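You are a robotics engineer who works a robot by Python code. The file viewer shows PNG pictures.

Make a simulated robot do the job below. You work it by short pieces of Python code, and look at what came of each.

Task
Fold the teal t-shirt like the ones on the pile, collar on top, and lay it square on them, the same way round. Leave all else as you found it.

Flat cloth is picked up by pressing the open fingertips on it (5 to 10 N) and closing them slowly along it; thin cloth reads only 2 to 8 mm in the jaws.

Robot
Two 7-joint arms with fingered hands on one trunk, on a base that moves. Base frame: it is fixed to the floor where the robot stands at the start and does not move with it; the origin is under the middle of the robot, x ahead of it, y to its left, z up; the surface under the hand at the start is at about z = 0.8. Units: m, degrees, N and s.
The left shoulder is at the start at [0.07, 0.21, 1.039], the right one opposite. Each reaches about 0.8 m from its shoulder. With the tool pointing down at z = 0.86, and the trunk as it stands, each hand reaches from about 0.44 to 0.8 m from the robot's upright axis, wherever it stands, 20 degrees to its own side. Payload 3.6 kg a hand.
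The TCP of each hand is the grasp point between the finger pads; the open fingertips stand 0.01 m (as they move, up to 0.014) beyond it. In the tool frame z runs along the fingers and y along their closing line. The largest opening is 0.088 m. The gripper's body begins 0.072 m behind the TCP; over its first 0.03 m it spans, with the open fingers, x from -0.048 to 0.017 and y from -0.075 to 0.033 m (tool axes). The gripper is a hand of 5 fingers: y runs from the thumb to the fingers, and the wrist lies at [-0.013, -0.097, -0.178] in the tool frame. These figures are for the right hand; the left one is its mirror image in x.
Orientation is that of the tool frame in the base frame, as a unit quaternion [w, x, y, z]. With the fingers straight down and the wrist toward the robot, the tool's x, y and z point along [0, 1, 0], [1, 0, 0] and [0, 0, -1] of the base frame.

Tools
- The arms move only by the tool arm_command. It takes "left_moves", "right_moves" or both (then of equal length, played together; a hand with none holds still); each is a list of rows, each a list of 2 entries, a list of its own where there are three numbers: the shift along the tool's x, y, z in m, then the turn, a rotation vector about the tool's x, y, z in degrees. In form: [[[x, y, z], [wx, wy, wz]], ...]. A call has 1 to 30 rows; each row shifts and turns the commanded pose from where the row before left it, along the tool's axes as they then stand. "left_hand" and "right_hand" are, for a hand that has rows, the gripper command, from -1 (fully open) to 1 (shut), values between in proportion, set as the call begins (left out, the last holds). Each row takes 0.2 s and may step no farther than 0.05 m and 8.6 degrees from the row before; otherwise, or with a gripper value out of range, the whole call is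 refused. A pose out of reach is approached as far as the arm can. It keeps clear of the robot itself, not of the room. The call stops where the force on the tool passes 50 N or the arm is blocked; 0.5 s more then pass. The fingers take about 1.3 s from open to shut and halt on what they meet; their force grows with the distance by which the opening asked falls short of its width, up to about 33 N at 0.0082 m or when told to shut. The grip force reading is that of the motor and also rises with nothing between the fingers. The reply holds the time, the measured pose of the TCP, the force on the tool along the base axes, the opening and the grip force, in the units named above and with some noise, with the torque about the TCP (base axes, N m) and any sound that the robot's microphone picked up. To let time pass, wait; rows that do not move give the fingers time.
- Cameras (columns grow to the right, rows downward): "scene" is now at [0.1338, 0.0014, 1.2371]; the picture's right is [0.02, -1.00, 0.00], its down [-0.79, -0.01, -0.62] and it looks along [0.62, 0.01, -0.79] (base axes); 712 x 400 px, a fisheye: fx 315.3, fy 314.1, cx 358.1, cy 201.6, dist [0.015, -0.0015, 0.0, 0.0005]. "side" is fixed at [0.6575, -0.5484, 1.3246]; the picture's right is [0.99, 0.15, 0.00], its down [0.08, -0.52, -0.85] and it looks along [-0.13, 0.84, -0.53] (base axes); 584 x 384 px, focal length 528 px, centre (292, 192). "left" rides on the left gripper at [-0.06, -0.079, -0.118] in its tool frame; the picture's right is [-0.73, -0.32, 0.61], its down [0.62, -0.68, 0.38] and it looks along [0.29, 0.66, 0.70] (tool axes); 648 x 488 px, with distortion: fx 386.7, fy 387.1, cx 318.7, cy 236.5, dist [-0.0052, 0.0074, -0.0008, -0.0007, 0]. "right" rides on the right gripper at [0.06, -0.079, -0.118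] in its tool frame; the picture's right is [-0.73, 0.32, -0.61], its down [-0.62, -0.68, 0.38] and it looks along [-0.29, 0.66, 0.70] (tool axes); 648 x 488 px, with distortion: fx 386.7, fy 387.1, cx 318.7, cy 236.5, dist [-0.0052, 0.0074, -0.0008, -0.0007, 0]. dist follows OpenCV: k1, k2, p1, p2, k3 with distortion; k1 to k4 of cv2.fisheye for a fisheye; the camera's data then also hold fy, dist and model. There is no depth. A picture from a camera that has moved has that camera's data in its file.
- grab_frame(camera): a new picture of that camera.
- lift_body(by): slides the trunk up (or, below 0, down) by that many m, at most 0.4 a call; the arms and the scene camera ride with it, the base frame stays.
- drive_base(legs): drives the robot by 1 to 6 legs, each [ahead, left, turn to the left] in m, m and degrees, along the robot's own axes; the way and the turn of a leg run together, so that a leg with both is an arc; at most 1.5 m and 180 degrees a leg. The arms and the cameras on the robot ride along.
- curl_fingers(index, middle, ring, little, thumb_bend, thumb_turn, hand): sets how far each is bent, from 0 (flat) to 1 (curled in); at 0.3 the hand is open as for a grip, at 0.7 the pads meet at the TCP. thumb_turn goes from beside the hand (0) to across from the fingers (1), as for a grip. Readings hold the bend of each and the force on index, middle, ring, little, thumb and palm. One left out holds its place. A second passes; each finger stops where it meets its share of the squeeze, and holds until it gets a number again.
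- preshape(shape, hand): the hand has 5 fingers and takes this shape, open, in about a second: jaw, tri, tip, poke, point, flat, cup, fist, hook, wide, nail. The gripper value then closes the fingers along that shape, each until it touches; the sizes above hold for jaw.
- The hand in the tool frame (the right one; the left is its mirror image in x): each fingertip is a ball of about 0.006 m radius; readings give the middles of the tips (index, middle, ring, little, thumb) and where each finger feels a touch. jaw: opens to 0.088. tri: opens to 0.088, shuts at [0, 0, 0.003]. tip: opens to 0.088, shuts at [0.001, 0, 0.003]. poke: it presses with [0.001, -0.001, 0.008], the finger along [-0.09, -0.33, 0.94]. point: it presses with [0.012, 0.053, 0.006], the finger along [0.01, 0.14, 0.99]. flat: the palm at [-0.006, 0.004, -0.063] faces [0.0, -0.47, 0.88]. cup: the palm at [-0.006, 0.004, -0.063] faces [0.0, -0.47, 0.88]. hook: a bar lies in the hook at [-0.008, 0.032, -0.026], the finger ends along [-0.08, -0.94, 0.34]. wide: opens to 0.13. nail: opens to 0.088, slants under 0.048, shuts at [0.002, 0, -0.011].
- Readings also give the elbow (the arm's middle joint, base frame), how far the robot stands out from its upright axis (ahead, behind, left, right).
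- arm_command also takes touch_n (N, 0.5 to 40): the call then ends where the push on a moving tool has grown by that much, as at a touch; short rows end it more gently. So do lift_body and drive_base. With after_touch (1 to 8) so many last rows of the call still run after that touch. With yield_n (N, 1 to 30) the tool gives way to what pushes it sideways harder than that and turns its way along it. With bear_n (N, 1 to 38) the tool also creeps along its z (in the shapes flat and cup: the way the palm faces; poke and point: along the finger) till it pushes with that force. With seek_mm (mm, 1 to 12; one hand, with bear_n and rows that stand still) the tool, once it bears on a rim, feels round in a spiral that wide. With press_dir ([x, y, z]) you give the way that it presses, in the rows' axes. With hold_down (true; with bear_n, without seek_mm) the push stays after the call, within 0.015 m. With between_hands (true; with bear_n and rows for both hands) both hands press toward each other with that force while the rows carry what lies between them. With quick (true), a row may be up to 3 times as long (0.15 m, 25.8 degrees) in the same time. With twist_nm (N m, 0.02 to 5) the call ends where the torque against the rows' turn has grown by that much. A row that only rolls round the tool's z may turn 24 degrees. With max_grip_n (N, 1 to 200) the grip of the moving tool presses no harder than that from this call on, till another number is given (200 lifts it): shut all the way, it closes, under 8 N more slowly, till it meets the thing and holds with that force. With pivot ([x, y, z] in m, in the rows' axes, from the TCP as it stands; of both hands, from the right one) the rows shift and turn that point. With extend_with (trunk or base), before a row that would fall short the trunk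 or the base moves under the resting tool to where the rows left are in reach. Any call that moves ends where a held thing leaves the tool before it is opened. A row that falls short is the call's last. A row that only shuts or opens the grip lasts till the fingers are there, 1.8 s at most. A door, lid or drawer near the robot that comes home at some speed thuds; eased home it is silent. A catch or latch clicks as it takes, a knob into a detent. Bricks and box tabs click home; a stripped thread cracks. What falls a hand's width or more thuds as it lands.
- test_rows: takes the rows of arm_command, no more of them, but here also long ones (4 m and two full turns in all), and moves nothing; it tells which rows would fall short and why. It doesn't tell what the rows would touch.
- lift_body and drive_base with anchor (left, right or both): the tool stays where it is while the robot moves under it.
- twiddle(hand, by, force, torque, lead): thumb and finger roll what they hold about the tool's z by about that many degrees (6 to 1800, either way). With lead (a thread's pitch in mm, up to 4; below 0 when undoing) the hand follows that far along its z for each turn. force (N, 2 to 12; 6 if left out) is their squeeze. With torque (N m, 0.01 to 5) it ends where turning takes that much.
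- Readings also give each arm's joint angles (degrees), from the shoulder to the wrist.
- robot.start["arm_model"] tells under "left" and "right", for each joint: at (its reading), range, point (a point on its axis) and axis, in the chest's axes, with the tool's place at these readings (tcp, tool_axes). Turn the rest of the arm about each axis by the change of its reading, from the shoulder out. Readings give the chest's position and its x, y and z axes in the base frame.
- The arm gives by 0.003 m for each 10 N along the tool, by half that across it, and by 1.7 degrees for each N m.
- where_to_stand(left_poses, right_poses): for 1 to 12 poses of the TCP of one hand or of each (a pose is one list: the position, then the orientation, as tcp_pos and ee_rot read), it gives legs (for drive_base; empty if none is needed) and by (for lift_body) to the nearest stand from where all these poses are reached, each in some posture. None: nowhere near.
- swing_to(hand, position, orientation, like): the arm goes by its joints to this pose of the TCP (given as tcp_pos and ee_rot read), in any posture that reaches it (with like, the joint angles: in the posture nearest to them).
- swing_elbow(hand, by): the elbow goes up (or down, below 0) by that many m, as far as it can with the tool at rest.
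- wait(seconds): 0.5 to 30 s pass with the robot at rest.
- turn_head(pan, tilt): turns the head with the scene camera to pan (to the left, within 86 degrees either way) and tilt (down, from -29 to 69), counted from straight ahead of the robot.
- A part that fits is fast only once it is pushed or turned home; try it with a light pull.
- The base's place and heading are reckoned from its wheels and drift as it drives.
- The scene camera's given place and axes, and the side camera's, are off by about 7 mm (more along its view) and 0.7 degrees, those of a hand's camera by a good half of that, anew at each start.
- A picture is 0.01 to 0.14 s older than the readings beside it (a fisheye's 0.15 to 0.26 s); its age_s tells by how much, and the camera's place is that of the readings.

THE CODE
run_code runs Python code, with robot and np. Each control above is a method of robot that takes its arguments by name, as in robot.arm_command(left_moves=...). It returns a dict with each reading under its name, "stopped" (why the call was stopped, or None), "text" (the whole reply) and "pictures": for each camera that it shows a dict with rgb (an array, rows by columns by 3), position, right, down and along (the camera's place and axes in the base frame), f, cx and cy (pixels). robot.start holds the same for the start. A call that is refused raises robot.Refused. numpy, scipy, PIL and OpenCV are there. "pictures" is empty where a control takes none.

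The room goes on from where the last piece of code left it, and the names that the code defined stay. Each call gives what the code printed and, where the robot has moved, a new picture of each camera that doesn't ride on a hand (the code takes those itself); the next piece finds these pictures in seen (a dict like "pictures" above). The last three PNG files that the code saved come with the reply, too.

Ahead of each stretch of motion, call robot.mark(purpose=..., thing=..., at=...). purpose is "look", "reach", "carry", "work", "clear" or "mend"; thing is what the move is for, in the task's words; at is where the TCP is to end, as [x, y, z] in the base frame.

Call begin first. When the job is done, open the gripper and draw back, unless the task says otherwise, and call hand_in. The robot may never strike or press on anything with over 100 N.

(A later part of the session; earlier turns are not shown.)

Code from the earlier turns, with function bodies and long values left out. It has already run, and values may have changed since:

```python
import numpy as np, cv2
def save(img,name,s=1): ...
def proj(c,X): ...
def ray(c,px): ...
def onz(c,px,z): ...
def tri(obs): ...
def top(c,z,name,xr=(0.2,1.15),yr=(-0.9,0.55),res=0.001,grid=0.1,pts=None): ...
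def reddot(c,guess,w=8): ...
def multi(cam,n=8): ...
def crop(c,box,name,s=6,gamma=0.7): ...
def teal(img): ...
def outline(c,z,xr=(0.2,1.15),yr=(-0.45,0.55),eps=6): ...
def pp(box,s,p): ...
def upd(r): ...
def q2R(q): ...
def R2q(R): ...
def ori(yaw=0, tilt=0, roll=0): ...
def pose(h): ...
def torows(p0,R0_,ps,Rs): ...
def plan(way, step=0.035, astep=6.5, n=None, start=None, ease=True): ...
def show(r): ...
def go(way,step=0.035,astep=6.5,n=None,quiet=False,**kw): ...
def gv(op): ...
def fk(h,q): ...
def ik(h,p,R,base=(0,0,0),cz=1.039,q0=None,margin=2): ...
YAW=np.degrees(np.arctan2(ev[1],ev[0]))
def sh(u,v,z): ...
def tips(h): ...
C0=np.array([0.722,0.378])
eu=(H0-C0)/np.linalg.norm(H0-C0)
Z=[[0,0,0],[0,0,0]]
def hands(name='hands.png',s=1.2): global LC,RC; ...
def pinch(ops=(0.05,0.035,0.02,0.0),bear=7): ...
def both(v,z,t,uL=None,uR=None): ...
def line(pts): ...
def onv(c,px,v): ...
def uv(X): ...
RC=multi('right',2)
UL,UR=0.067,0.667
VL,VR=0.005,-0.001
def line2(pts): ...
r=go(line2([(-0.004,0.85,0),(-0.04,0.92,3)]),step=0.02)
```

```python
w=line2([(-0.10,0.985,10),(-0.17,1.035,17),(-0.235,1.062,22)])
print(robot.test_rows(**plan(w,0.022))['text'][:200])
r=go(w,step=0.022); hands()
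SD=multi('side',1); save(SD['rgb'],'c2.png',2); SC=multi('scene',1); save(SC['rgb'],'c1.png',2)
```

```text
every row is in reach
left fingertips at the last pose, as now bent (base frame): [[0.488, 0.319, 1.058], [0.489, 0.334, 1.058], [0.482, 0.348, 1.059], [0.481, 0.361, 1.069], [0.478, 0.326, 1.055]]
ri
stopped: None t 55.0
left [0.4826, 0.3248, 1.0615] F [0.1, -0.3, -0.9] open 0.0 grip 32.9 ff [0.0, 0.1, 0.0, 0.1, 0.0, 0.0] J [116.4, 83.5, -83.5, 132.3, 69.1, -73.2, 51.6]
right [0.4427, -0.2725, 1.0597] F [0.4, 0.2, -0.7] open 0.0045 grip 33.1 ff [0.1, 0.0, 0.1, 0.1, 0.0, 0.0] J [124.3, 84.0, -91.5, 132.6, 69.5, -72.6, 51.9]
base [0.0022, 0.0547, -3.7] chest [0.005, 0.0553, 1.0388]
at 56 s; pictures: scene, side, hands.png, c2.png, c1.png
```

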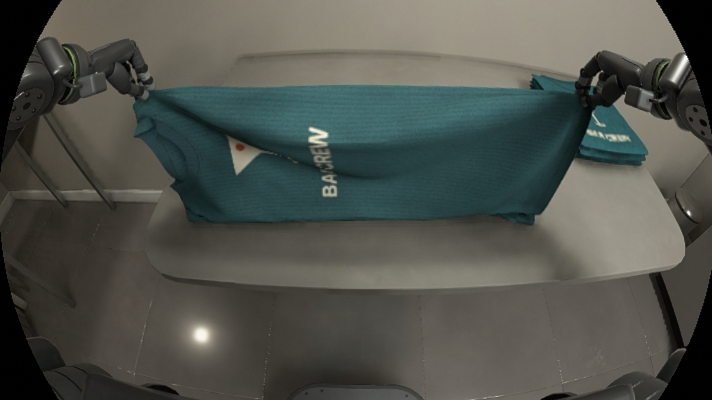

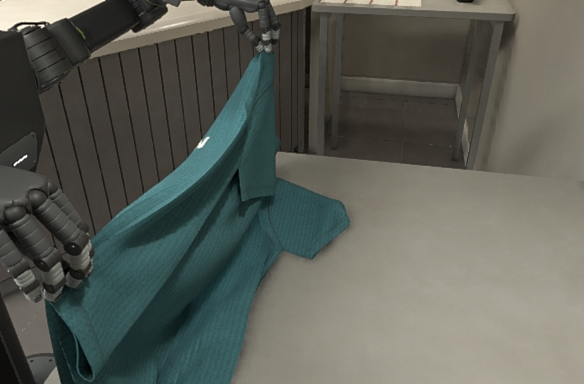

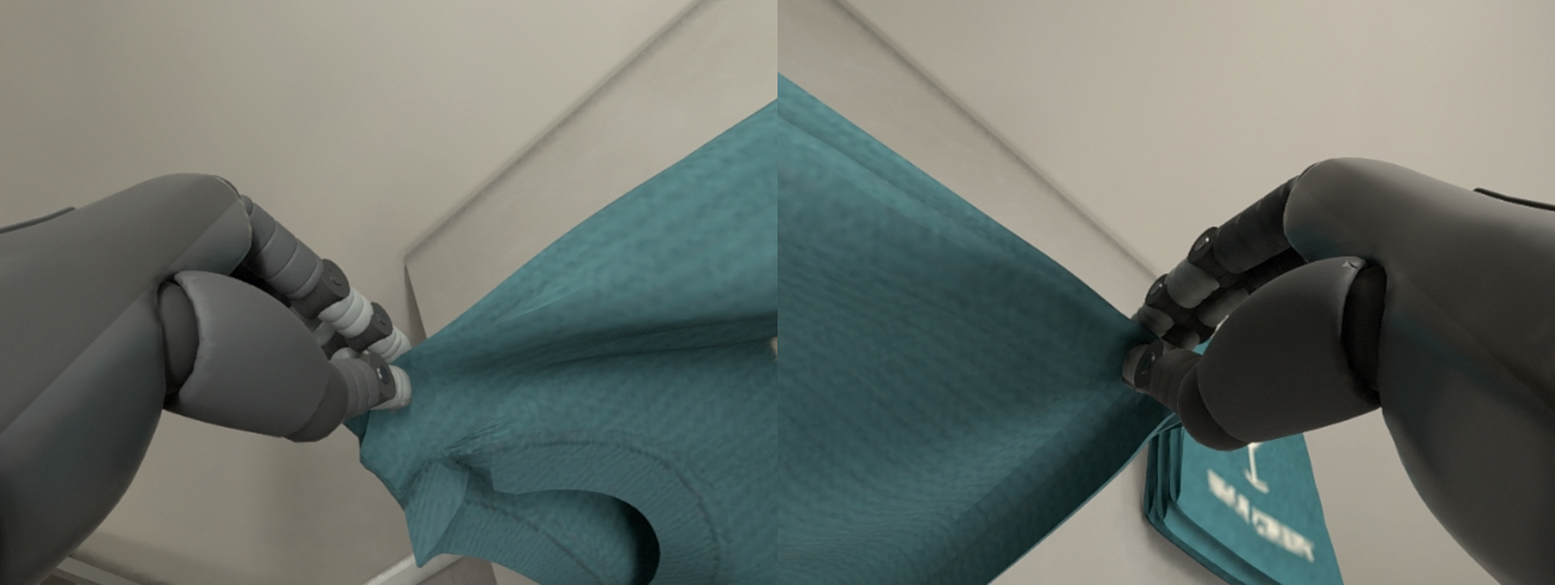

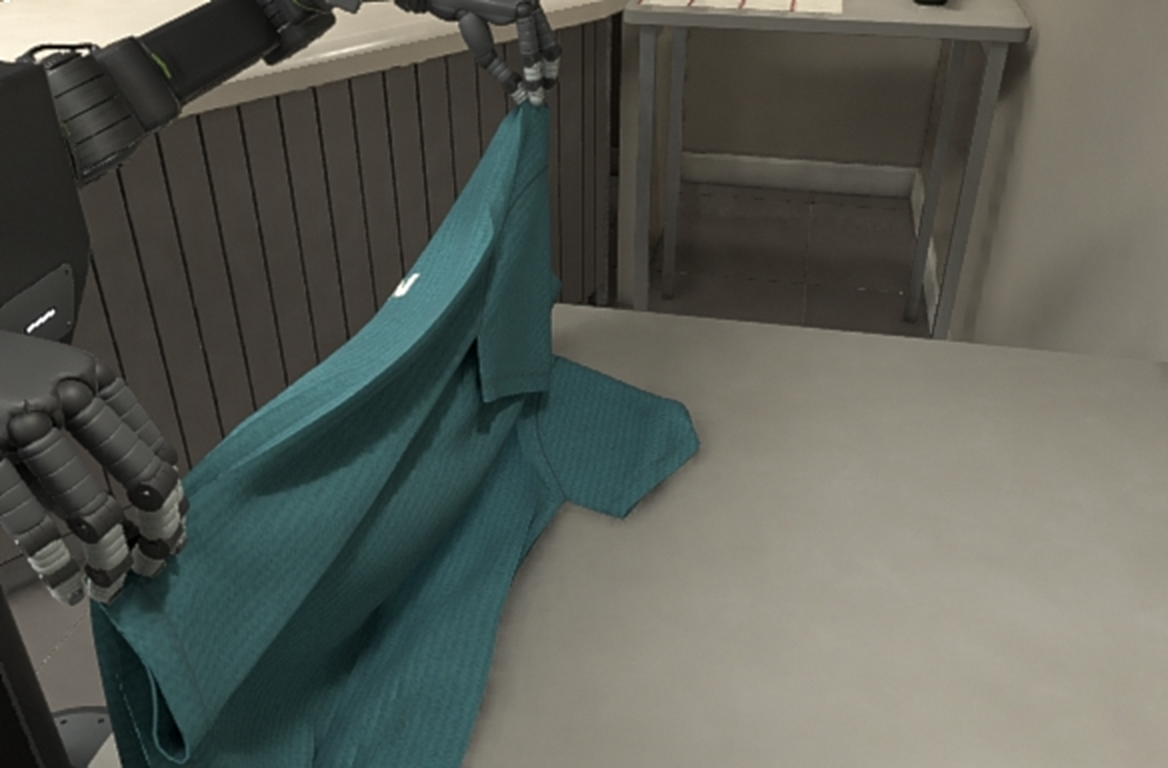

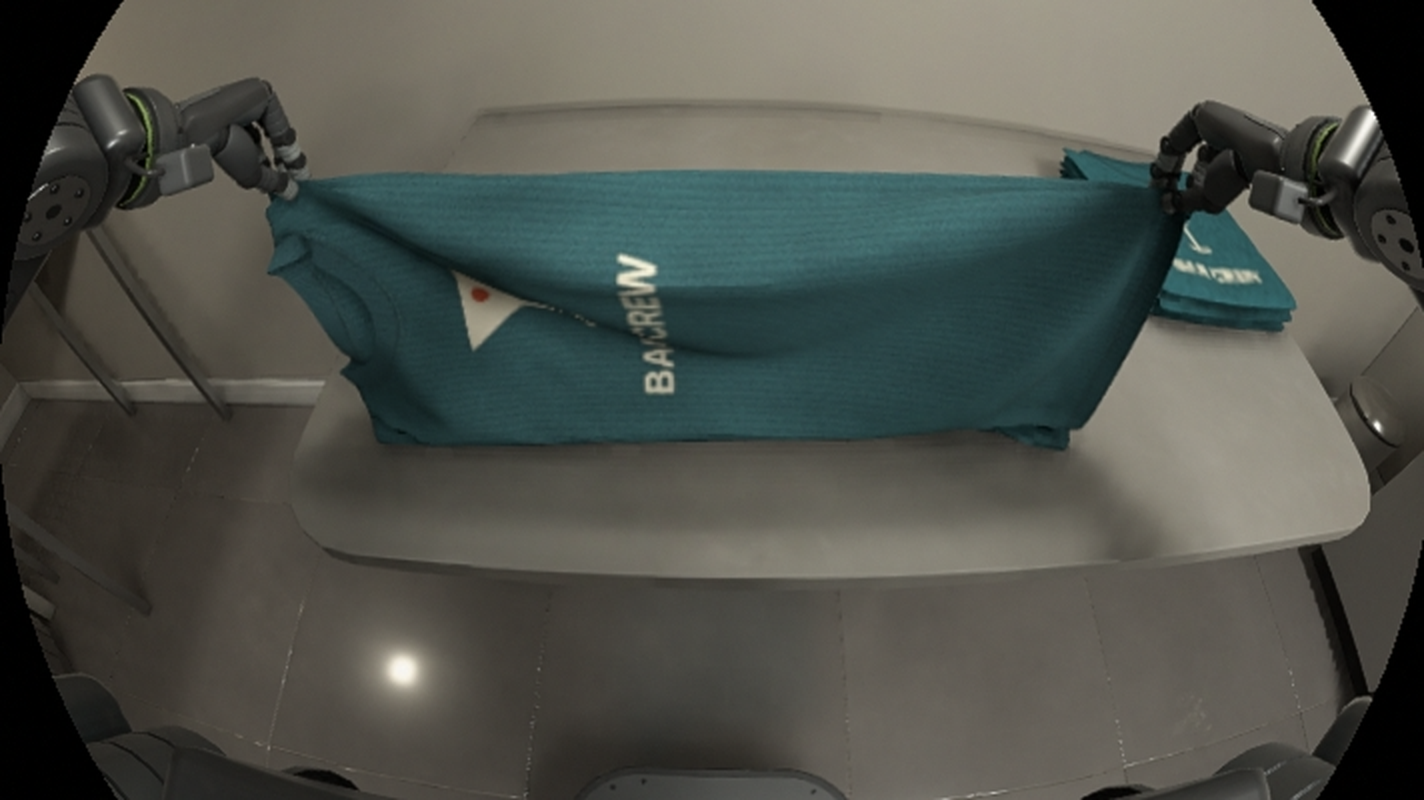

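```python
def onu(c,px,u):
    d=ray(c,px); n=np.r_[eu,0]; t=(u-(c['position'][:2]-C0)@eu)/(d@n); return uv(c['position']+t*d)
for nm,px,us in [('sleeve tip',(274,194),(0.15,0.17,0.19)),('sleeve low',(243,201),(0.28,0.3)),('armpit',(239,171),(0.27,0.29)),('hem corner',(92,380),(0.685,0.695))]:
    print(nm,[onu(SD,px,u) for u in us])
print('near flap',[uv(onz(SD,p,0.804)) for p in[(343,201),(349,222),(312,259),(283,250),(256,290),(233,382)]])
print('W',tri([(SD,np.array([203,142.])),(SC,np.array([318.,131]))]))
print('near edge',[uv(onz(SC,p,0.812)) for p in[(378/2,442/2),(300,222),(400,220),(470,216),(1063/2,448/2)]])
crop(SD,(20,30,380,384),'c2.png',3,gamma=0.6)
```

```text
sleeve tip [array([ 0.15 , -0.208,  0.821]), array([ 0.17 , -0.203,  0.834]), array([ 0.19 , -0.198,  0.847])]
sleeve low [array([ 0.28 , -0.224,  0.886]), array([ 0.3  , -0.217,  0.899])]
armpit [array([ 0.27 , -0.231,  0.932]), array([ 0.29 , -0.224,  0.944])]
hem corner [array([ 0.685, -0.227,  0.968]), array([ 0.695, -0.218,  0.982])]
near flap [array([ 0.121, -0.086,  0.804]), array([ 0.185, -0.068,  0.804]), array([ 0.296, -0.112,  0.804]), array([ 0.284, -0.161,  0.804]), array([ 0.382, -0.178,  0.804]), array([ 0.541, -0.163,  0.804])]
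W (array([0.437, 0.083, 0.997]), [array([-0.3,  0.5]), array([-0.3, -0.6])])
near edge [array([ 0.057, -0.28 ,  0.812]), array([ 0.265, -0.275,  0.812]), array([ 0.43 , -0.269,  0.812]), array([ 0.554, -0.26 ,  0.812]), array([ 0.673, -0.278,  0.812])]
at 56 s; pictures: c2.png
```

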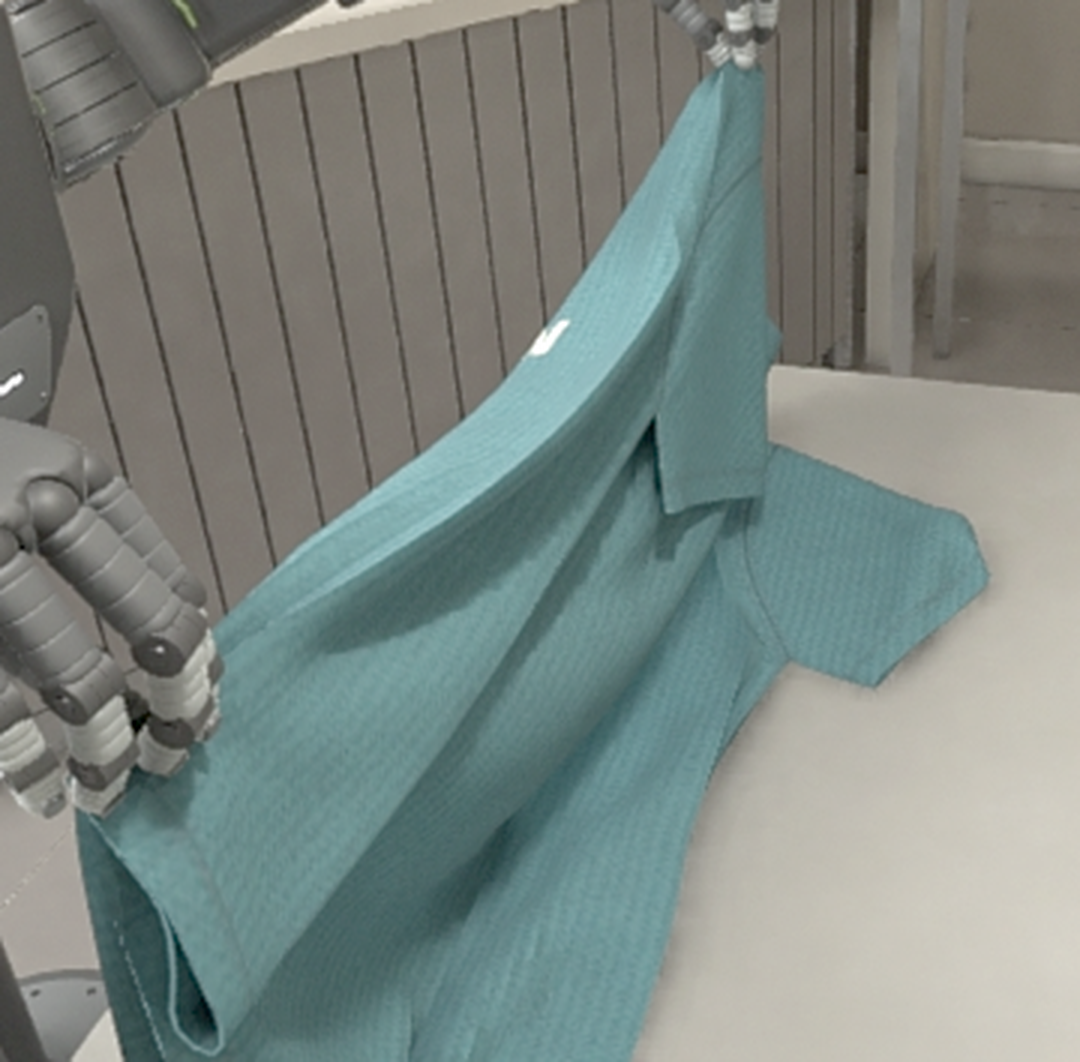

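```python
UL,UR=0.064,0.670
robot.mark(purpose='work',thing='teal t-shirt',at=[float(x) for x in sh(UL,0.01,0.828)])
w=line2([(-0.20,1.033,17),(-0.13,0.96,5),(-0.07,0.897,-9),(-0.025,0.86,-10),(0.008,0.828,-8)])
print(robot.test_rows(**plan(w,0.022))['text'][:200])
r=go(line2([(-0.20,1.033,17),(-0.13,0.96,5),(-0.072,0.899,-9)]),step=0.018); hands()
SD=multi('side',1); save(SD['rgb'],'c2.png',2); SC=multi('scene',1); save(SC['rgb'],'c1.png',2)
```

```text
every row is in reach
left fingertips at the last pose, as now bent (base frame): [[0.734, 0.308, 0.822], [0.734, 0.323, 0.823], [0.729, 0.338, 0.827], [0.733, 0.35, 0.837], [0.723, 0.315, 0.825]]
rig
stopped: None t 60.2
left [0.6511, 0.3189, 0.8982] F [0.7, 0.1, -0.1] open 0.0 grip 33.3 ff [0.1, 0.0, 0.0, 0.0, 0.1, 0.0] J [101.7, 49.6, -99.0, 77.5, 83.4, -66.6, 30.1]
right [0.606, -0.2854, 0.9013] F [0.2, 0.7, -0.4] open 0.0045 grip 33.1 ff [0.1, 0.1, 0.0, 0.0, 0.1, 0.0] J [105.9, 49.9, -104.8, 79.5, 86.3, -64.6, 31.0]
base [0.0022, 0.0547, -3.7] chest [0.006, 0.0543, 1.0383]
at 61 s; pictures: scene, side, hands.png, c2.png, c1.png
```

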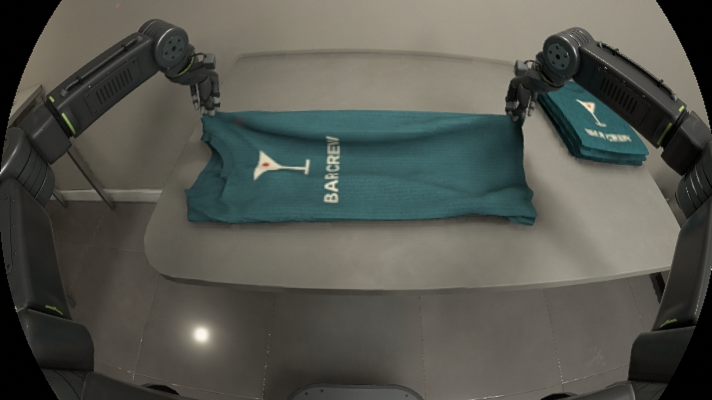

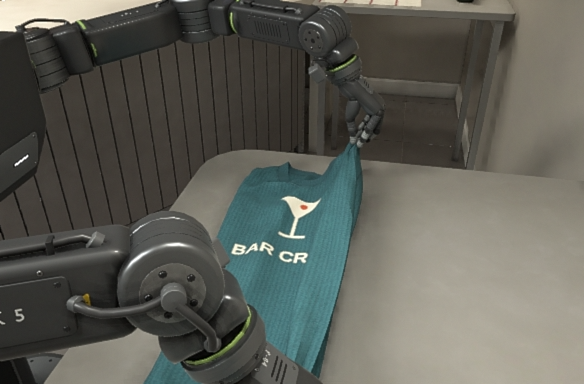

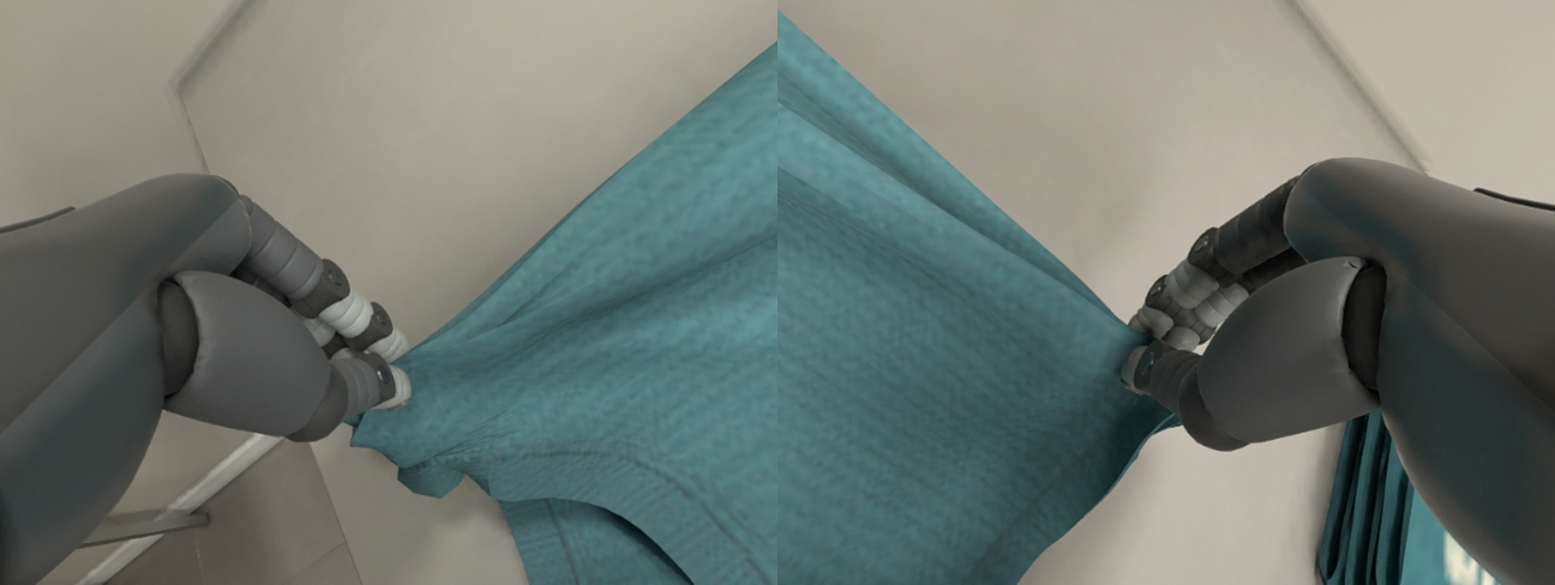

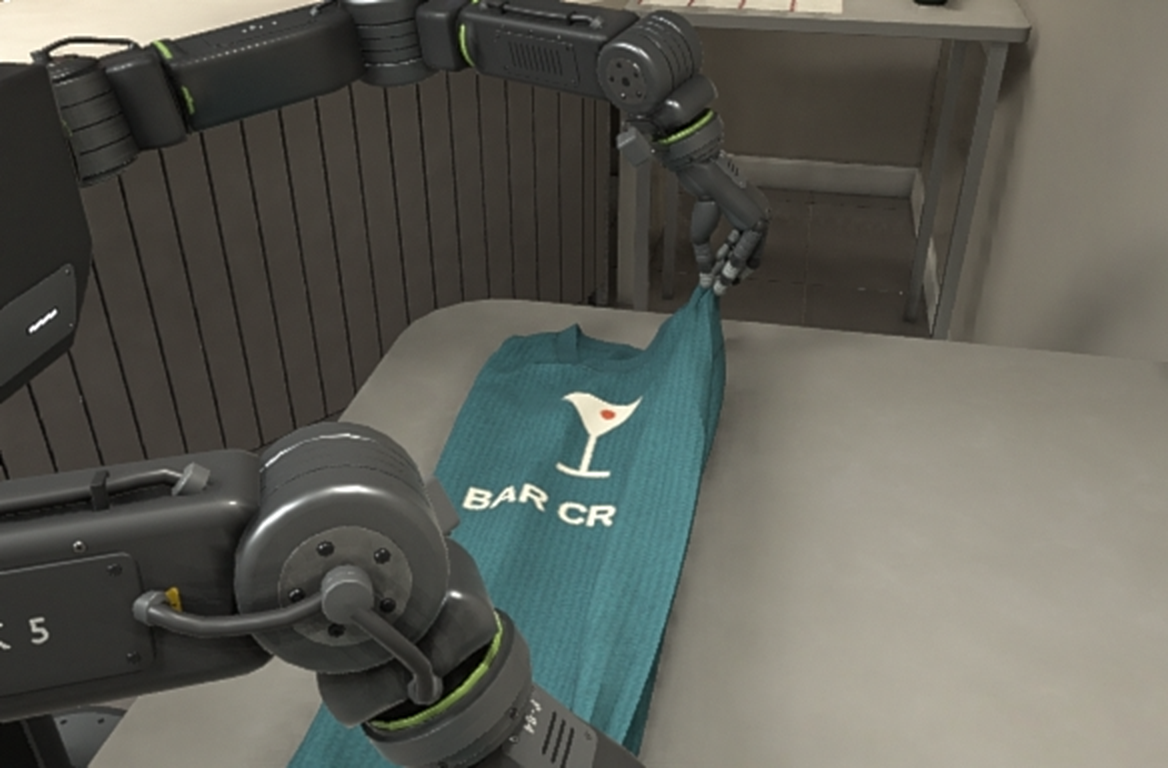

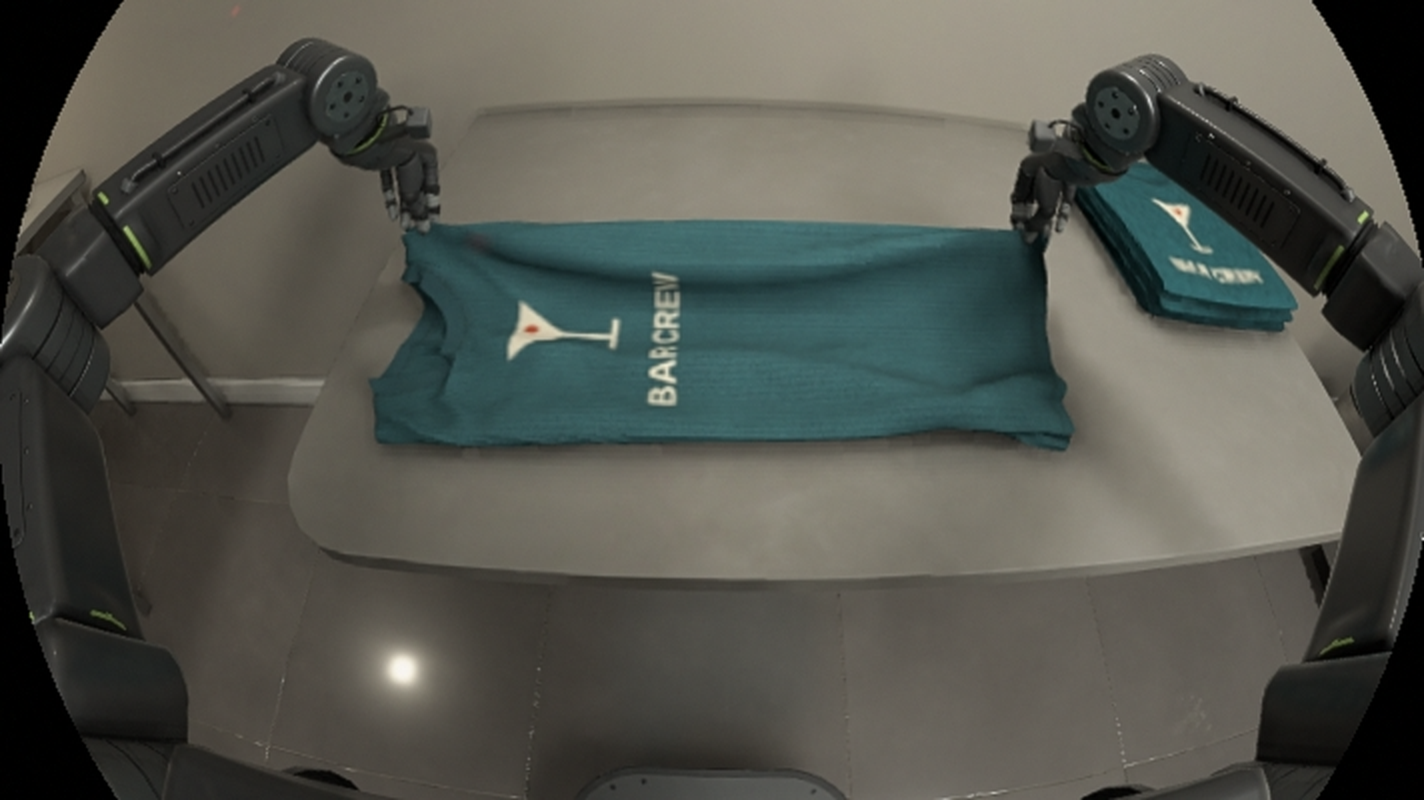

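```python
w=line2([(-0.02,0.866,-8),(0.028,0.829,-3)])
print(robot.test_rows(**plan(w,0.016))['text'][:100])
r=go(w,step=0.016); hands()
SD=multi('side',1); save(SD['rgb'],'c2.png',2); SC=multi('scene',2); top(SC,0.812,'t_scene.png')
```

```text
every row is in reach
left fingertips at the last pose, as now bent (base frame): [[0.752, 0.306, 0.
stopped: None t 64.0
left [0.7468, 0.3129, 0.8274] F [-0.4, 0.0, -0.5] open 0.0 grip 32.6 ff [0.1, 0.0, 0.0, 0.0, 0.0, 0.1] J [89.1, 31.7, -94.6, 43.4, 85.0, -52.6, 15.0]
right [0.7086, -0.2943, 0.8285] F [-0.5, 1.2, 0.7] open 0.0045 grip 33.3 ff [0.0, 0.0, 0.0, 0.0, 0.0, 0.0] J [91.0, 31.7, -99.5, 43.7, 88.9, -51.1, 14.8]
base [0.0022, 0.0547, -3.7] chest [0.0059, 0.0552, 1.0385]
at 64 s; pictures: scene, side, hands.png, c2.png, t_scene.png
```

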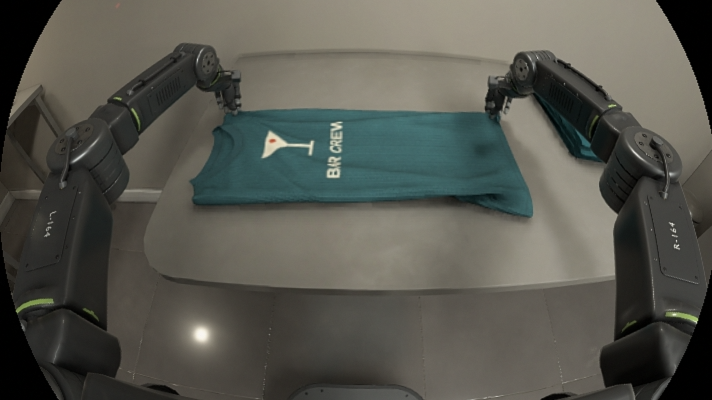

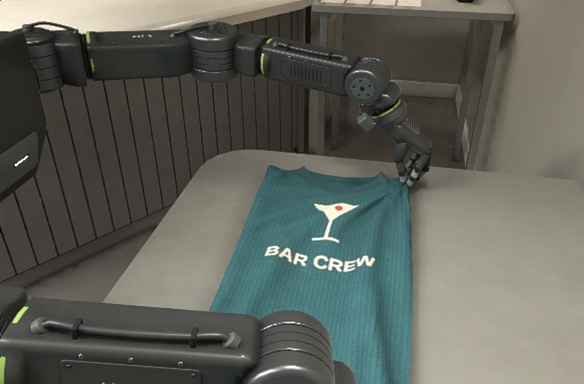

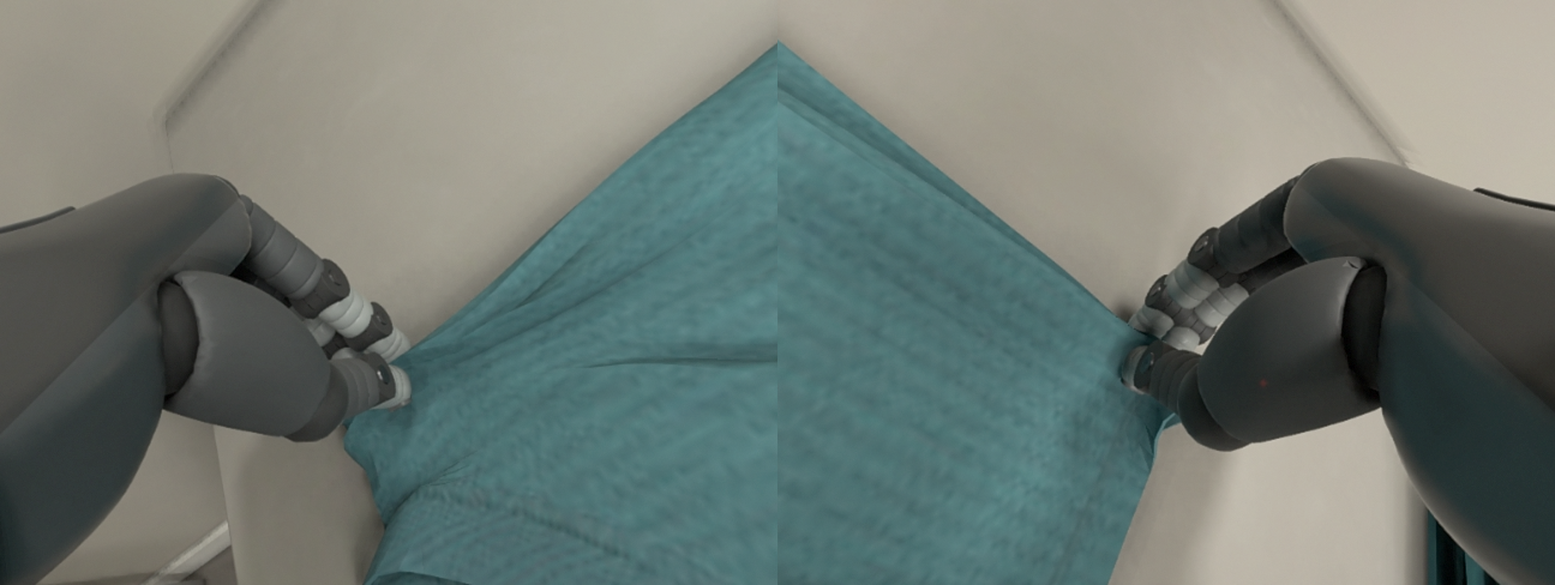

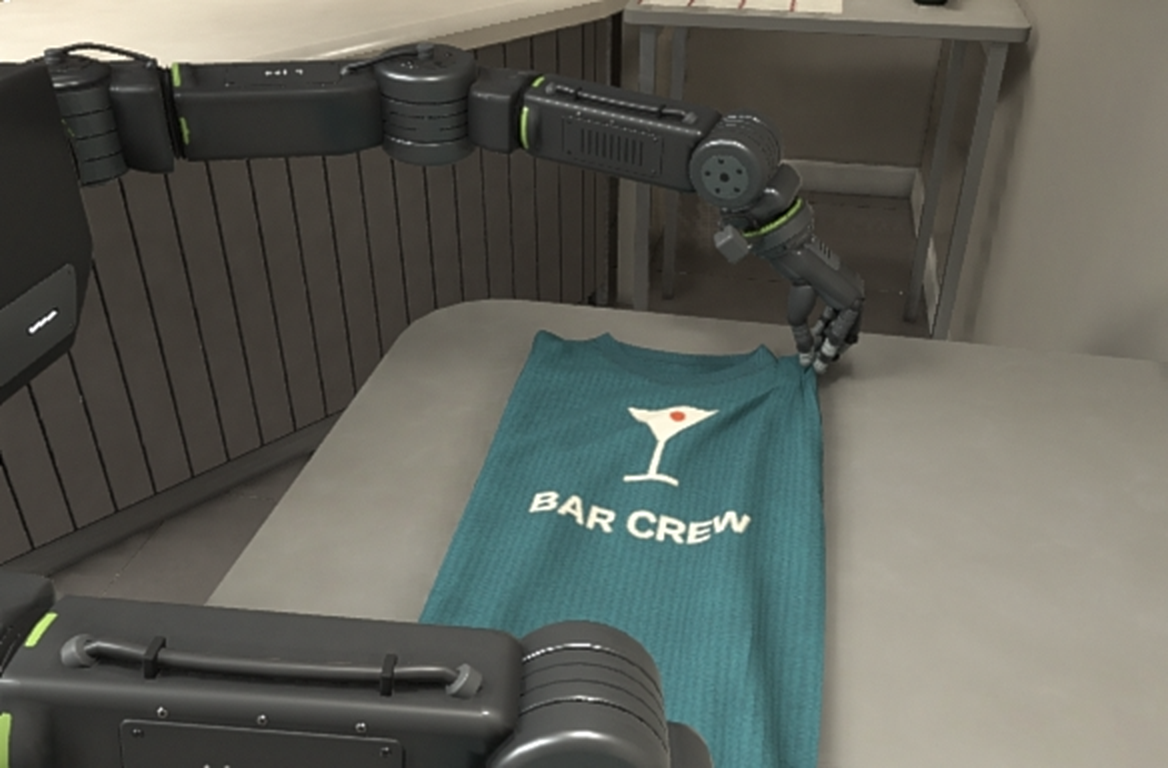

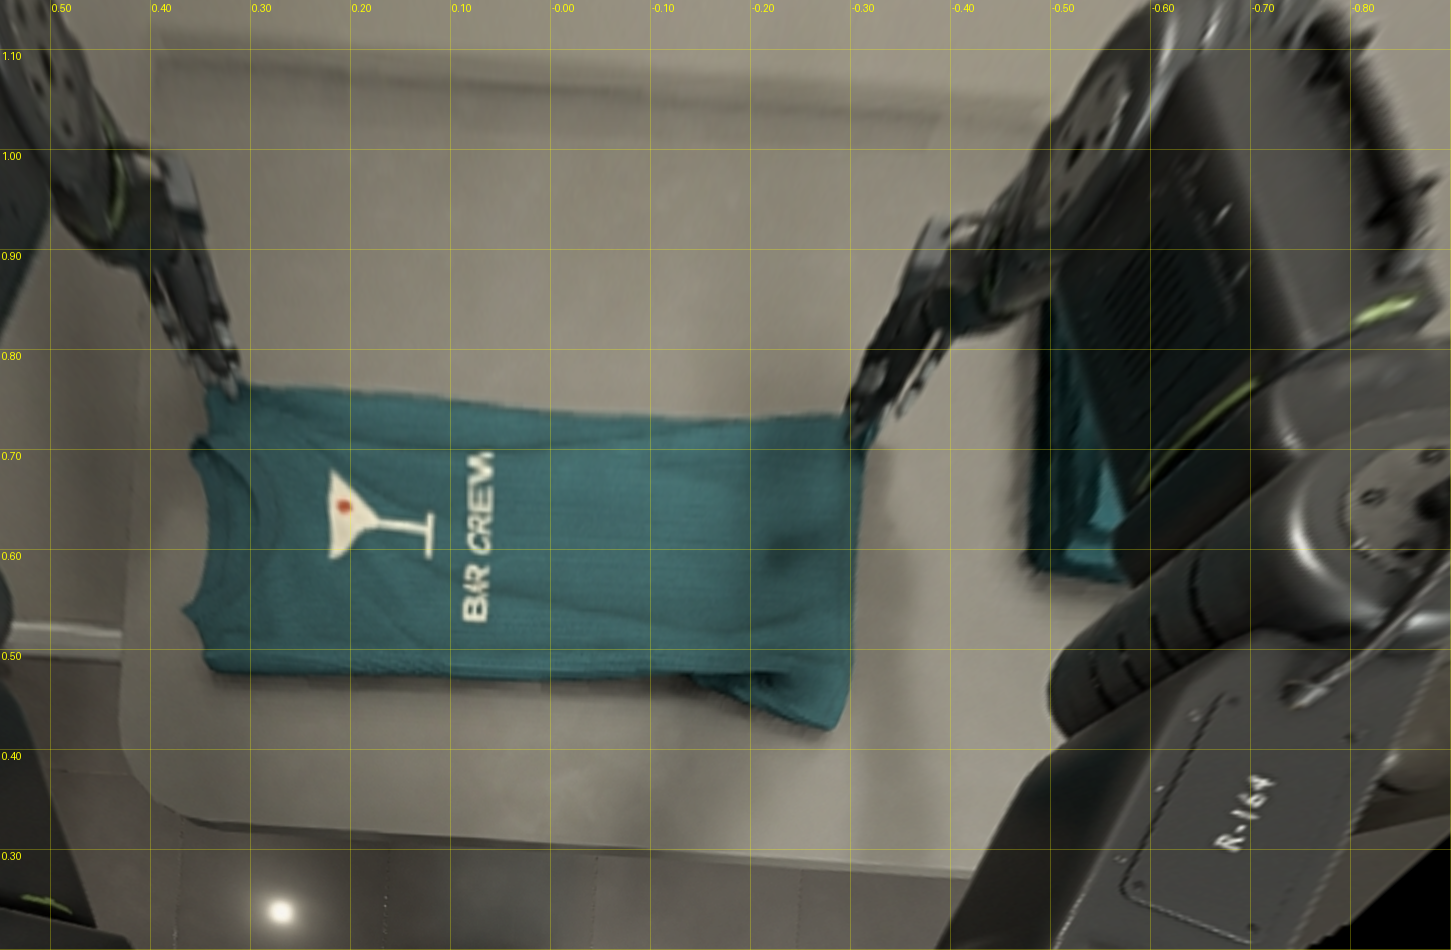

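```python
robot.mark(purpose='clear',thing='teal t-shirt',at=[float(x) for x in sh(UL,-0.03,0.92)])
r=upd(robot.arm_command(left_moves=[Z]*2,right_moves=[Z]*2,left_hand=gv(0.028),right_hand=gv(0.028))); show(r)
r=go(line2([(0.028,0.856,0),(0.005,0.90,3),(-0.06,0.93,5)]),step=0.025); hands()
SD=multi('side',1); save(SD['rgb'],'c2.png',2); SC=multi('scene',2); top(SC,0.812,'t_scene.png')
```

```text
stopped: None t 65.3
left [0.7468, 0.3129, 0.8274] F [0.8, -0.2, 0.2] open 0.0293 grip 0.1 ff [0.0, 0.0, 0.0, 0.1, 0.0, 0.1] J [89.1, 31.7, -94.6, 43.4, 85.0, -52.6, 15.0]
right [0.7087, -0.2944, 0.8285] F [-0.3, 0.0, 0.1] open 0.0293 grip 0.1 ff [0.1, 0.0, 0.1, 0.1, 0.1, 0.0] J [91.0, 31.7, -99.5, 43.7, 89.0, -51.1, 14.8]
base [0.0022, 0.0547, -3.7] chest [0.006, 0.0551, 1.0385]
stopped: None t 67.7
left [0.6606, 0.3171, 0.9317] F [-0.4, 1.4, -0.1] open 0.0293 grip 0.1 ff [0.1, 0.0, 0.1, 0.0, 0.1, 0.0] J [104.7, 55.1, -99.9, 87.7, 73.2, -57.7, 38.9]
right [0.6153, -0.2851, 0.929] F [-0.8, -0.5, -0.1] open 0.0289 grip 0.0 ff [0.0, 0.0, 0.1, 0.0, 0.0, 0.0] J [107.9, 56.1, -104.4, 90.3, 73.5, -56.1, 41.2]
base [0.0022, 0.0547, -3.7] chest [0.0056, 0.0548, 1.0394]
at 68 s; pictures: scene, side, hands.png, c2.png, t_scene.png
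```

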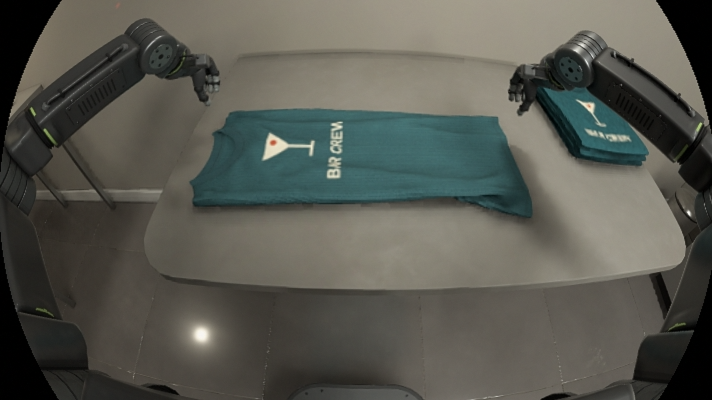

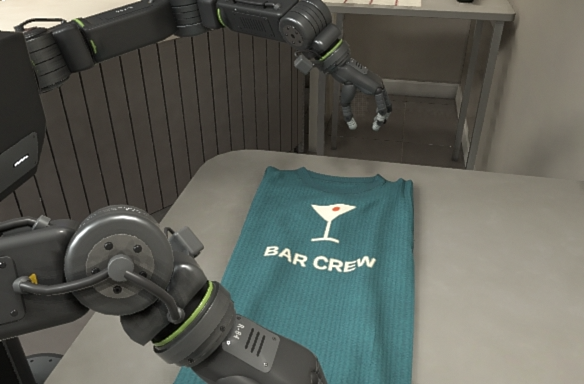

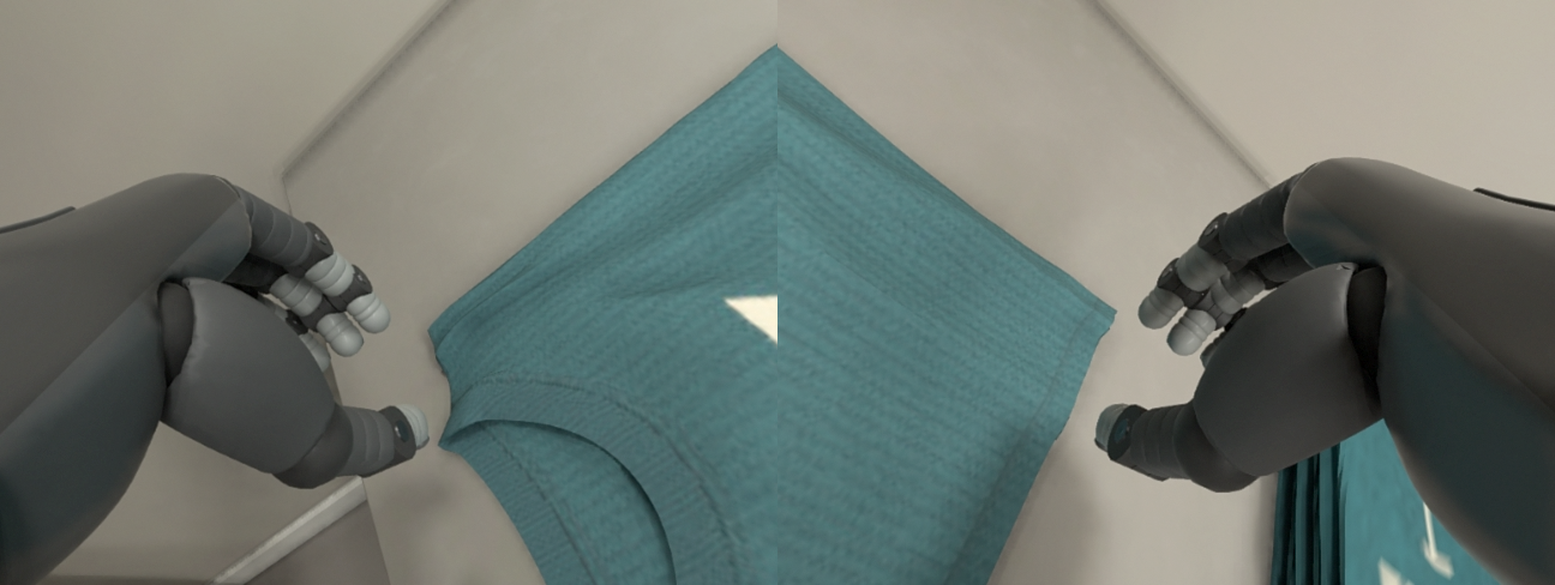

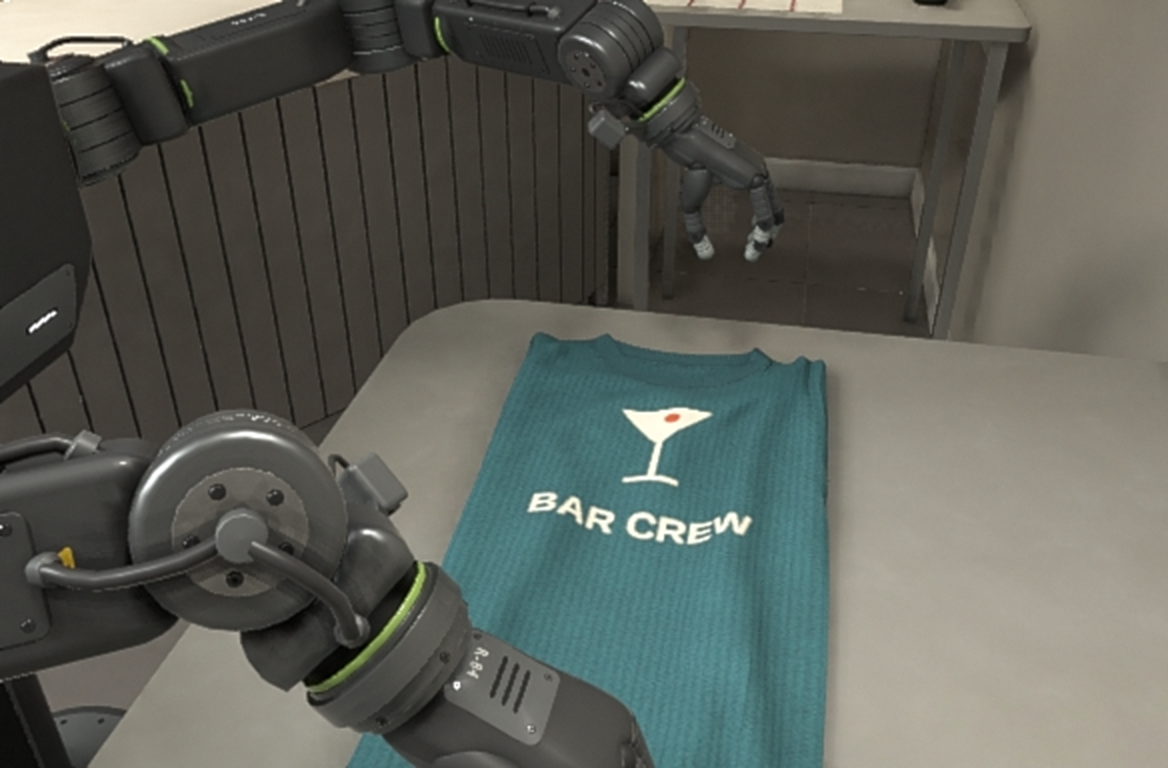

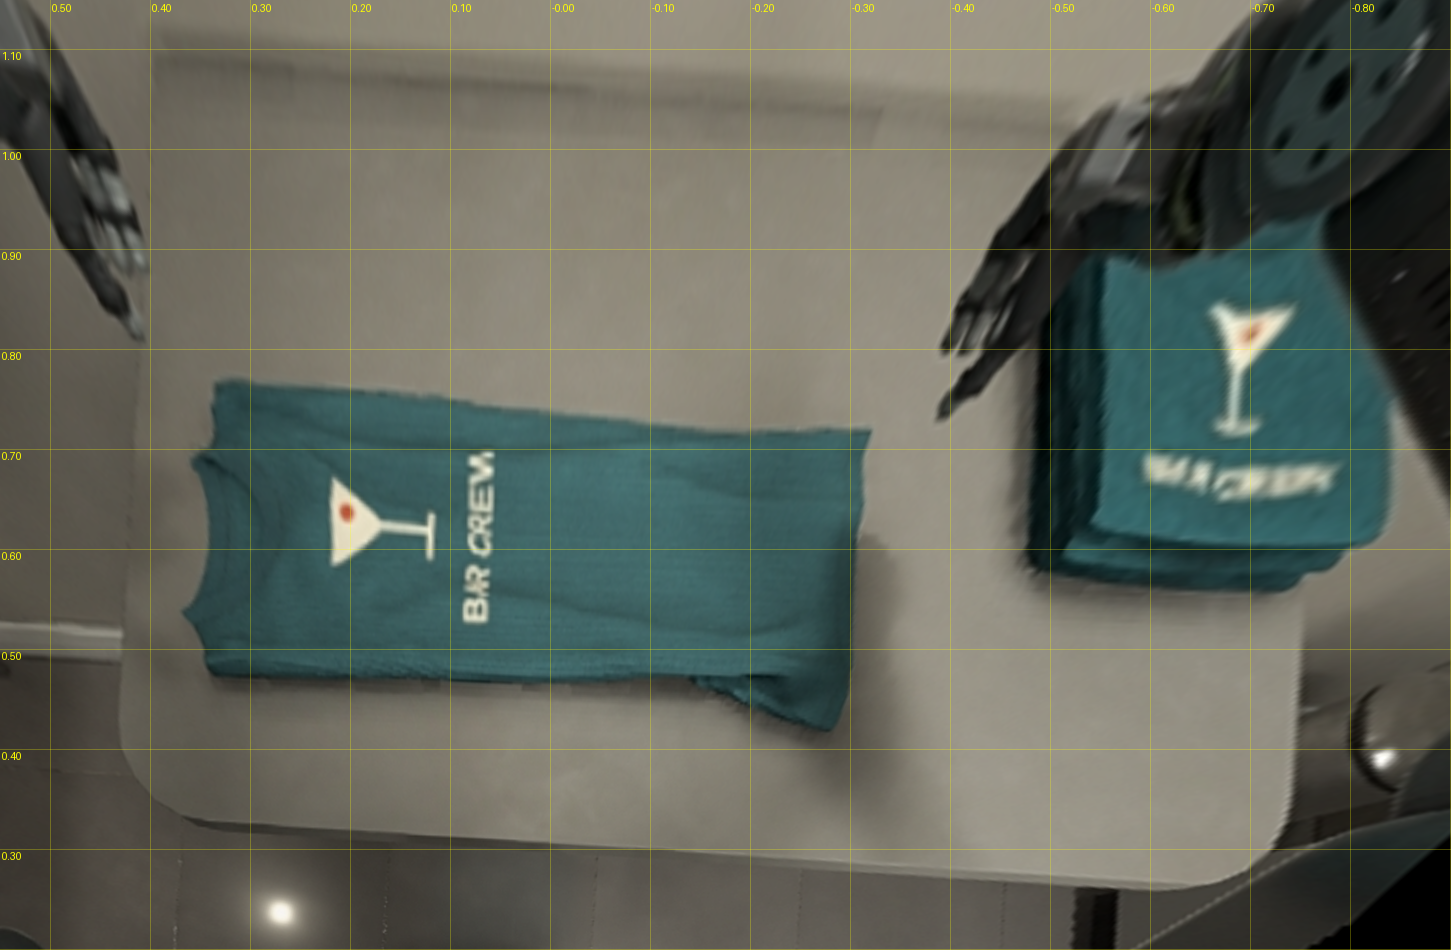

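```python
SC=multi('scene',6); SD=multi('side',3); LC=multi('left',2); RC=multi('right',2)
crop(SC,(400,150,560,240),'c1.png',8,gamma=0.55)
crop(SC,(170,90,400,230),'c2.png',6,gamma=0.55)
def T(a,b): X,e=tri([(SD,np.array(a,float)),(SC,np.array(b,float))]); return X.round(3),uv(X),np.round(e,1).tolist()
print('olive',T(reddot(SD,(336,209)),reddot(SC,(274,143))))
print('foot near',T((311.5,240),(312,154)),'foot far',T((338.5,241.5),(312.5,141.5)))
print('B low',T((264.5,254),(339,178)))
print('far shoulder corner',tri([(SD,np.array([411.,180])),(LC,np.array([428/1.2,331/1.2]))]))
print('far collar',tri([(SD,np.array([379.,174.5])),(LC,np.array([440/1.2,445/1.2]))]))
print('hem far',tri([(SC,np.array([498.,117])),(RC,np.array([(1116-778)/1.2,311/1.2]))]))
```

```text
olive (array([0.619, 0.198, 0.829]), array([ 0.186, -0.092,  0.829]), [[-0.2, 0.3], [-0.1, -0.2]])
foot near (array([0.588, 0.117, 0.819]), array([ 0.269, -0.118,  0.819]), [[-0.2, 0.3], [-0.1, -0.3]]) foot far (array([0.629, 0.119, 0.818]), array([ 0.264, -0.077,  0.818]), [[-0.8, 1.1], [-0.6, -0.9]])
B low (array([0.521, 0.065, 0.822]), array([ 0.324, -0.182,  0.822]), [[-1.1, 1.2], [-0.8, -1.1]])
far shoulder corner (array([0.753, 0.334, 0.82 ]), [array([ 1.2, -1.1]), array([3.6, 2. ])])
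far collar (array([0.694, 0.366, 0.808]), [array([ 1. , -0.7]), array([3. , 2.2])])
hem far (array([ 0.73 , -0.322,  0.809]), [array([-2.1, -1.8]), array([1.5, 8.1])])
at 68 s; pictures: c1.png, c2.png
```

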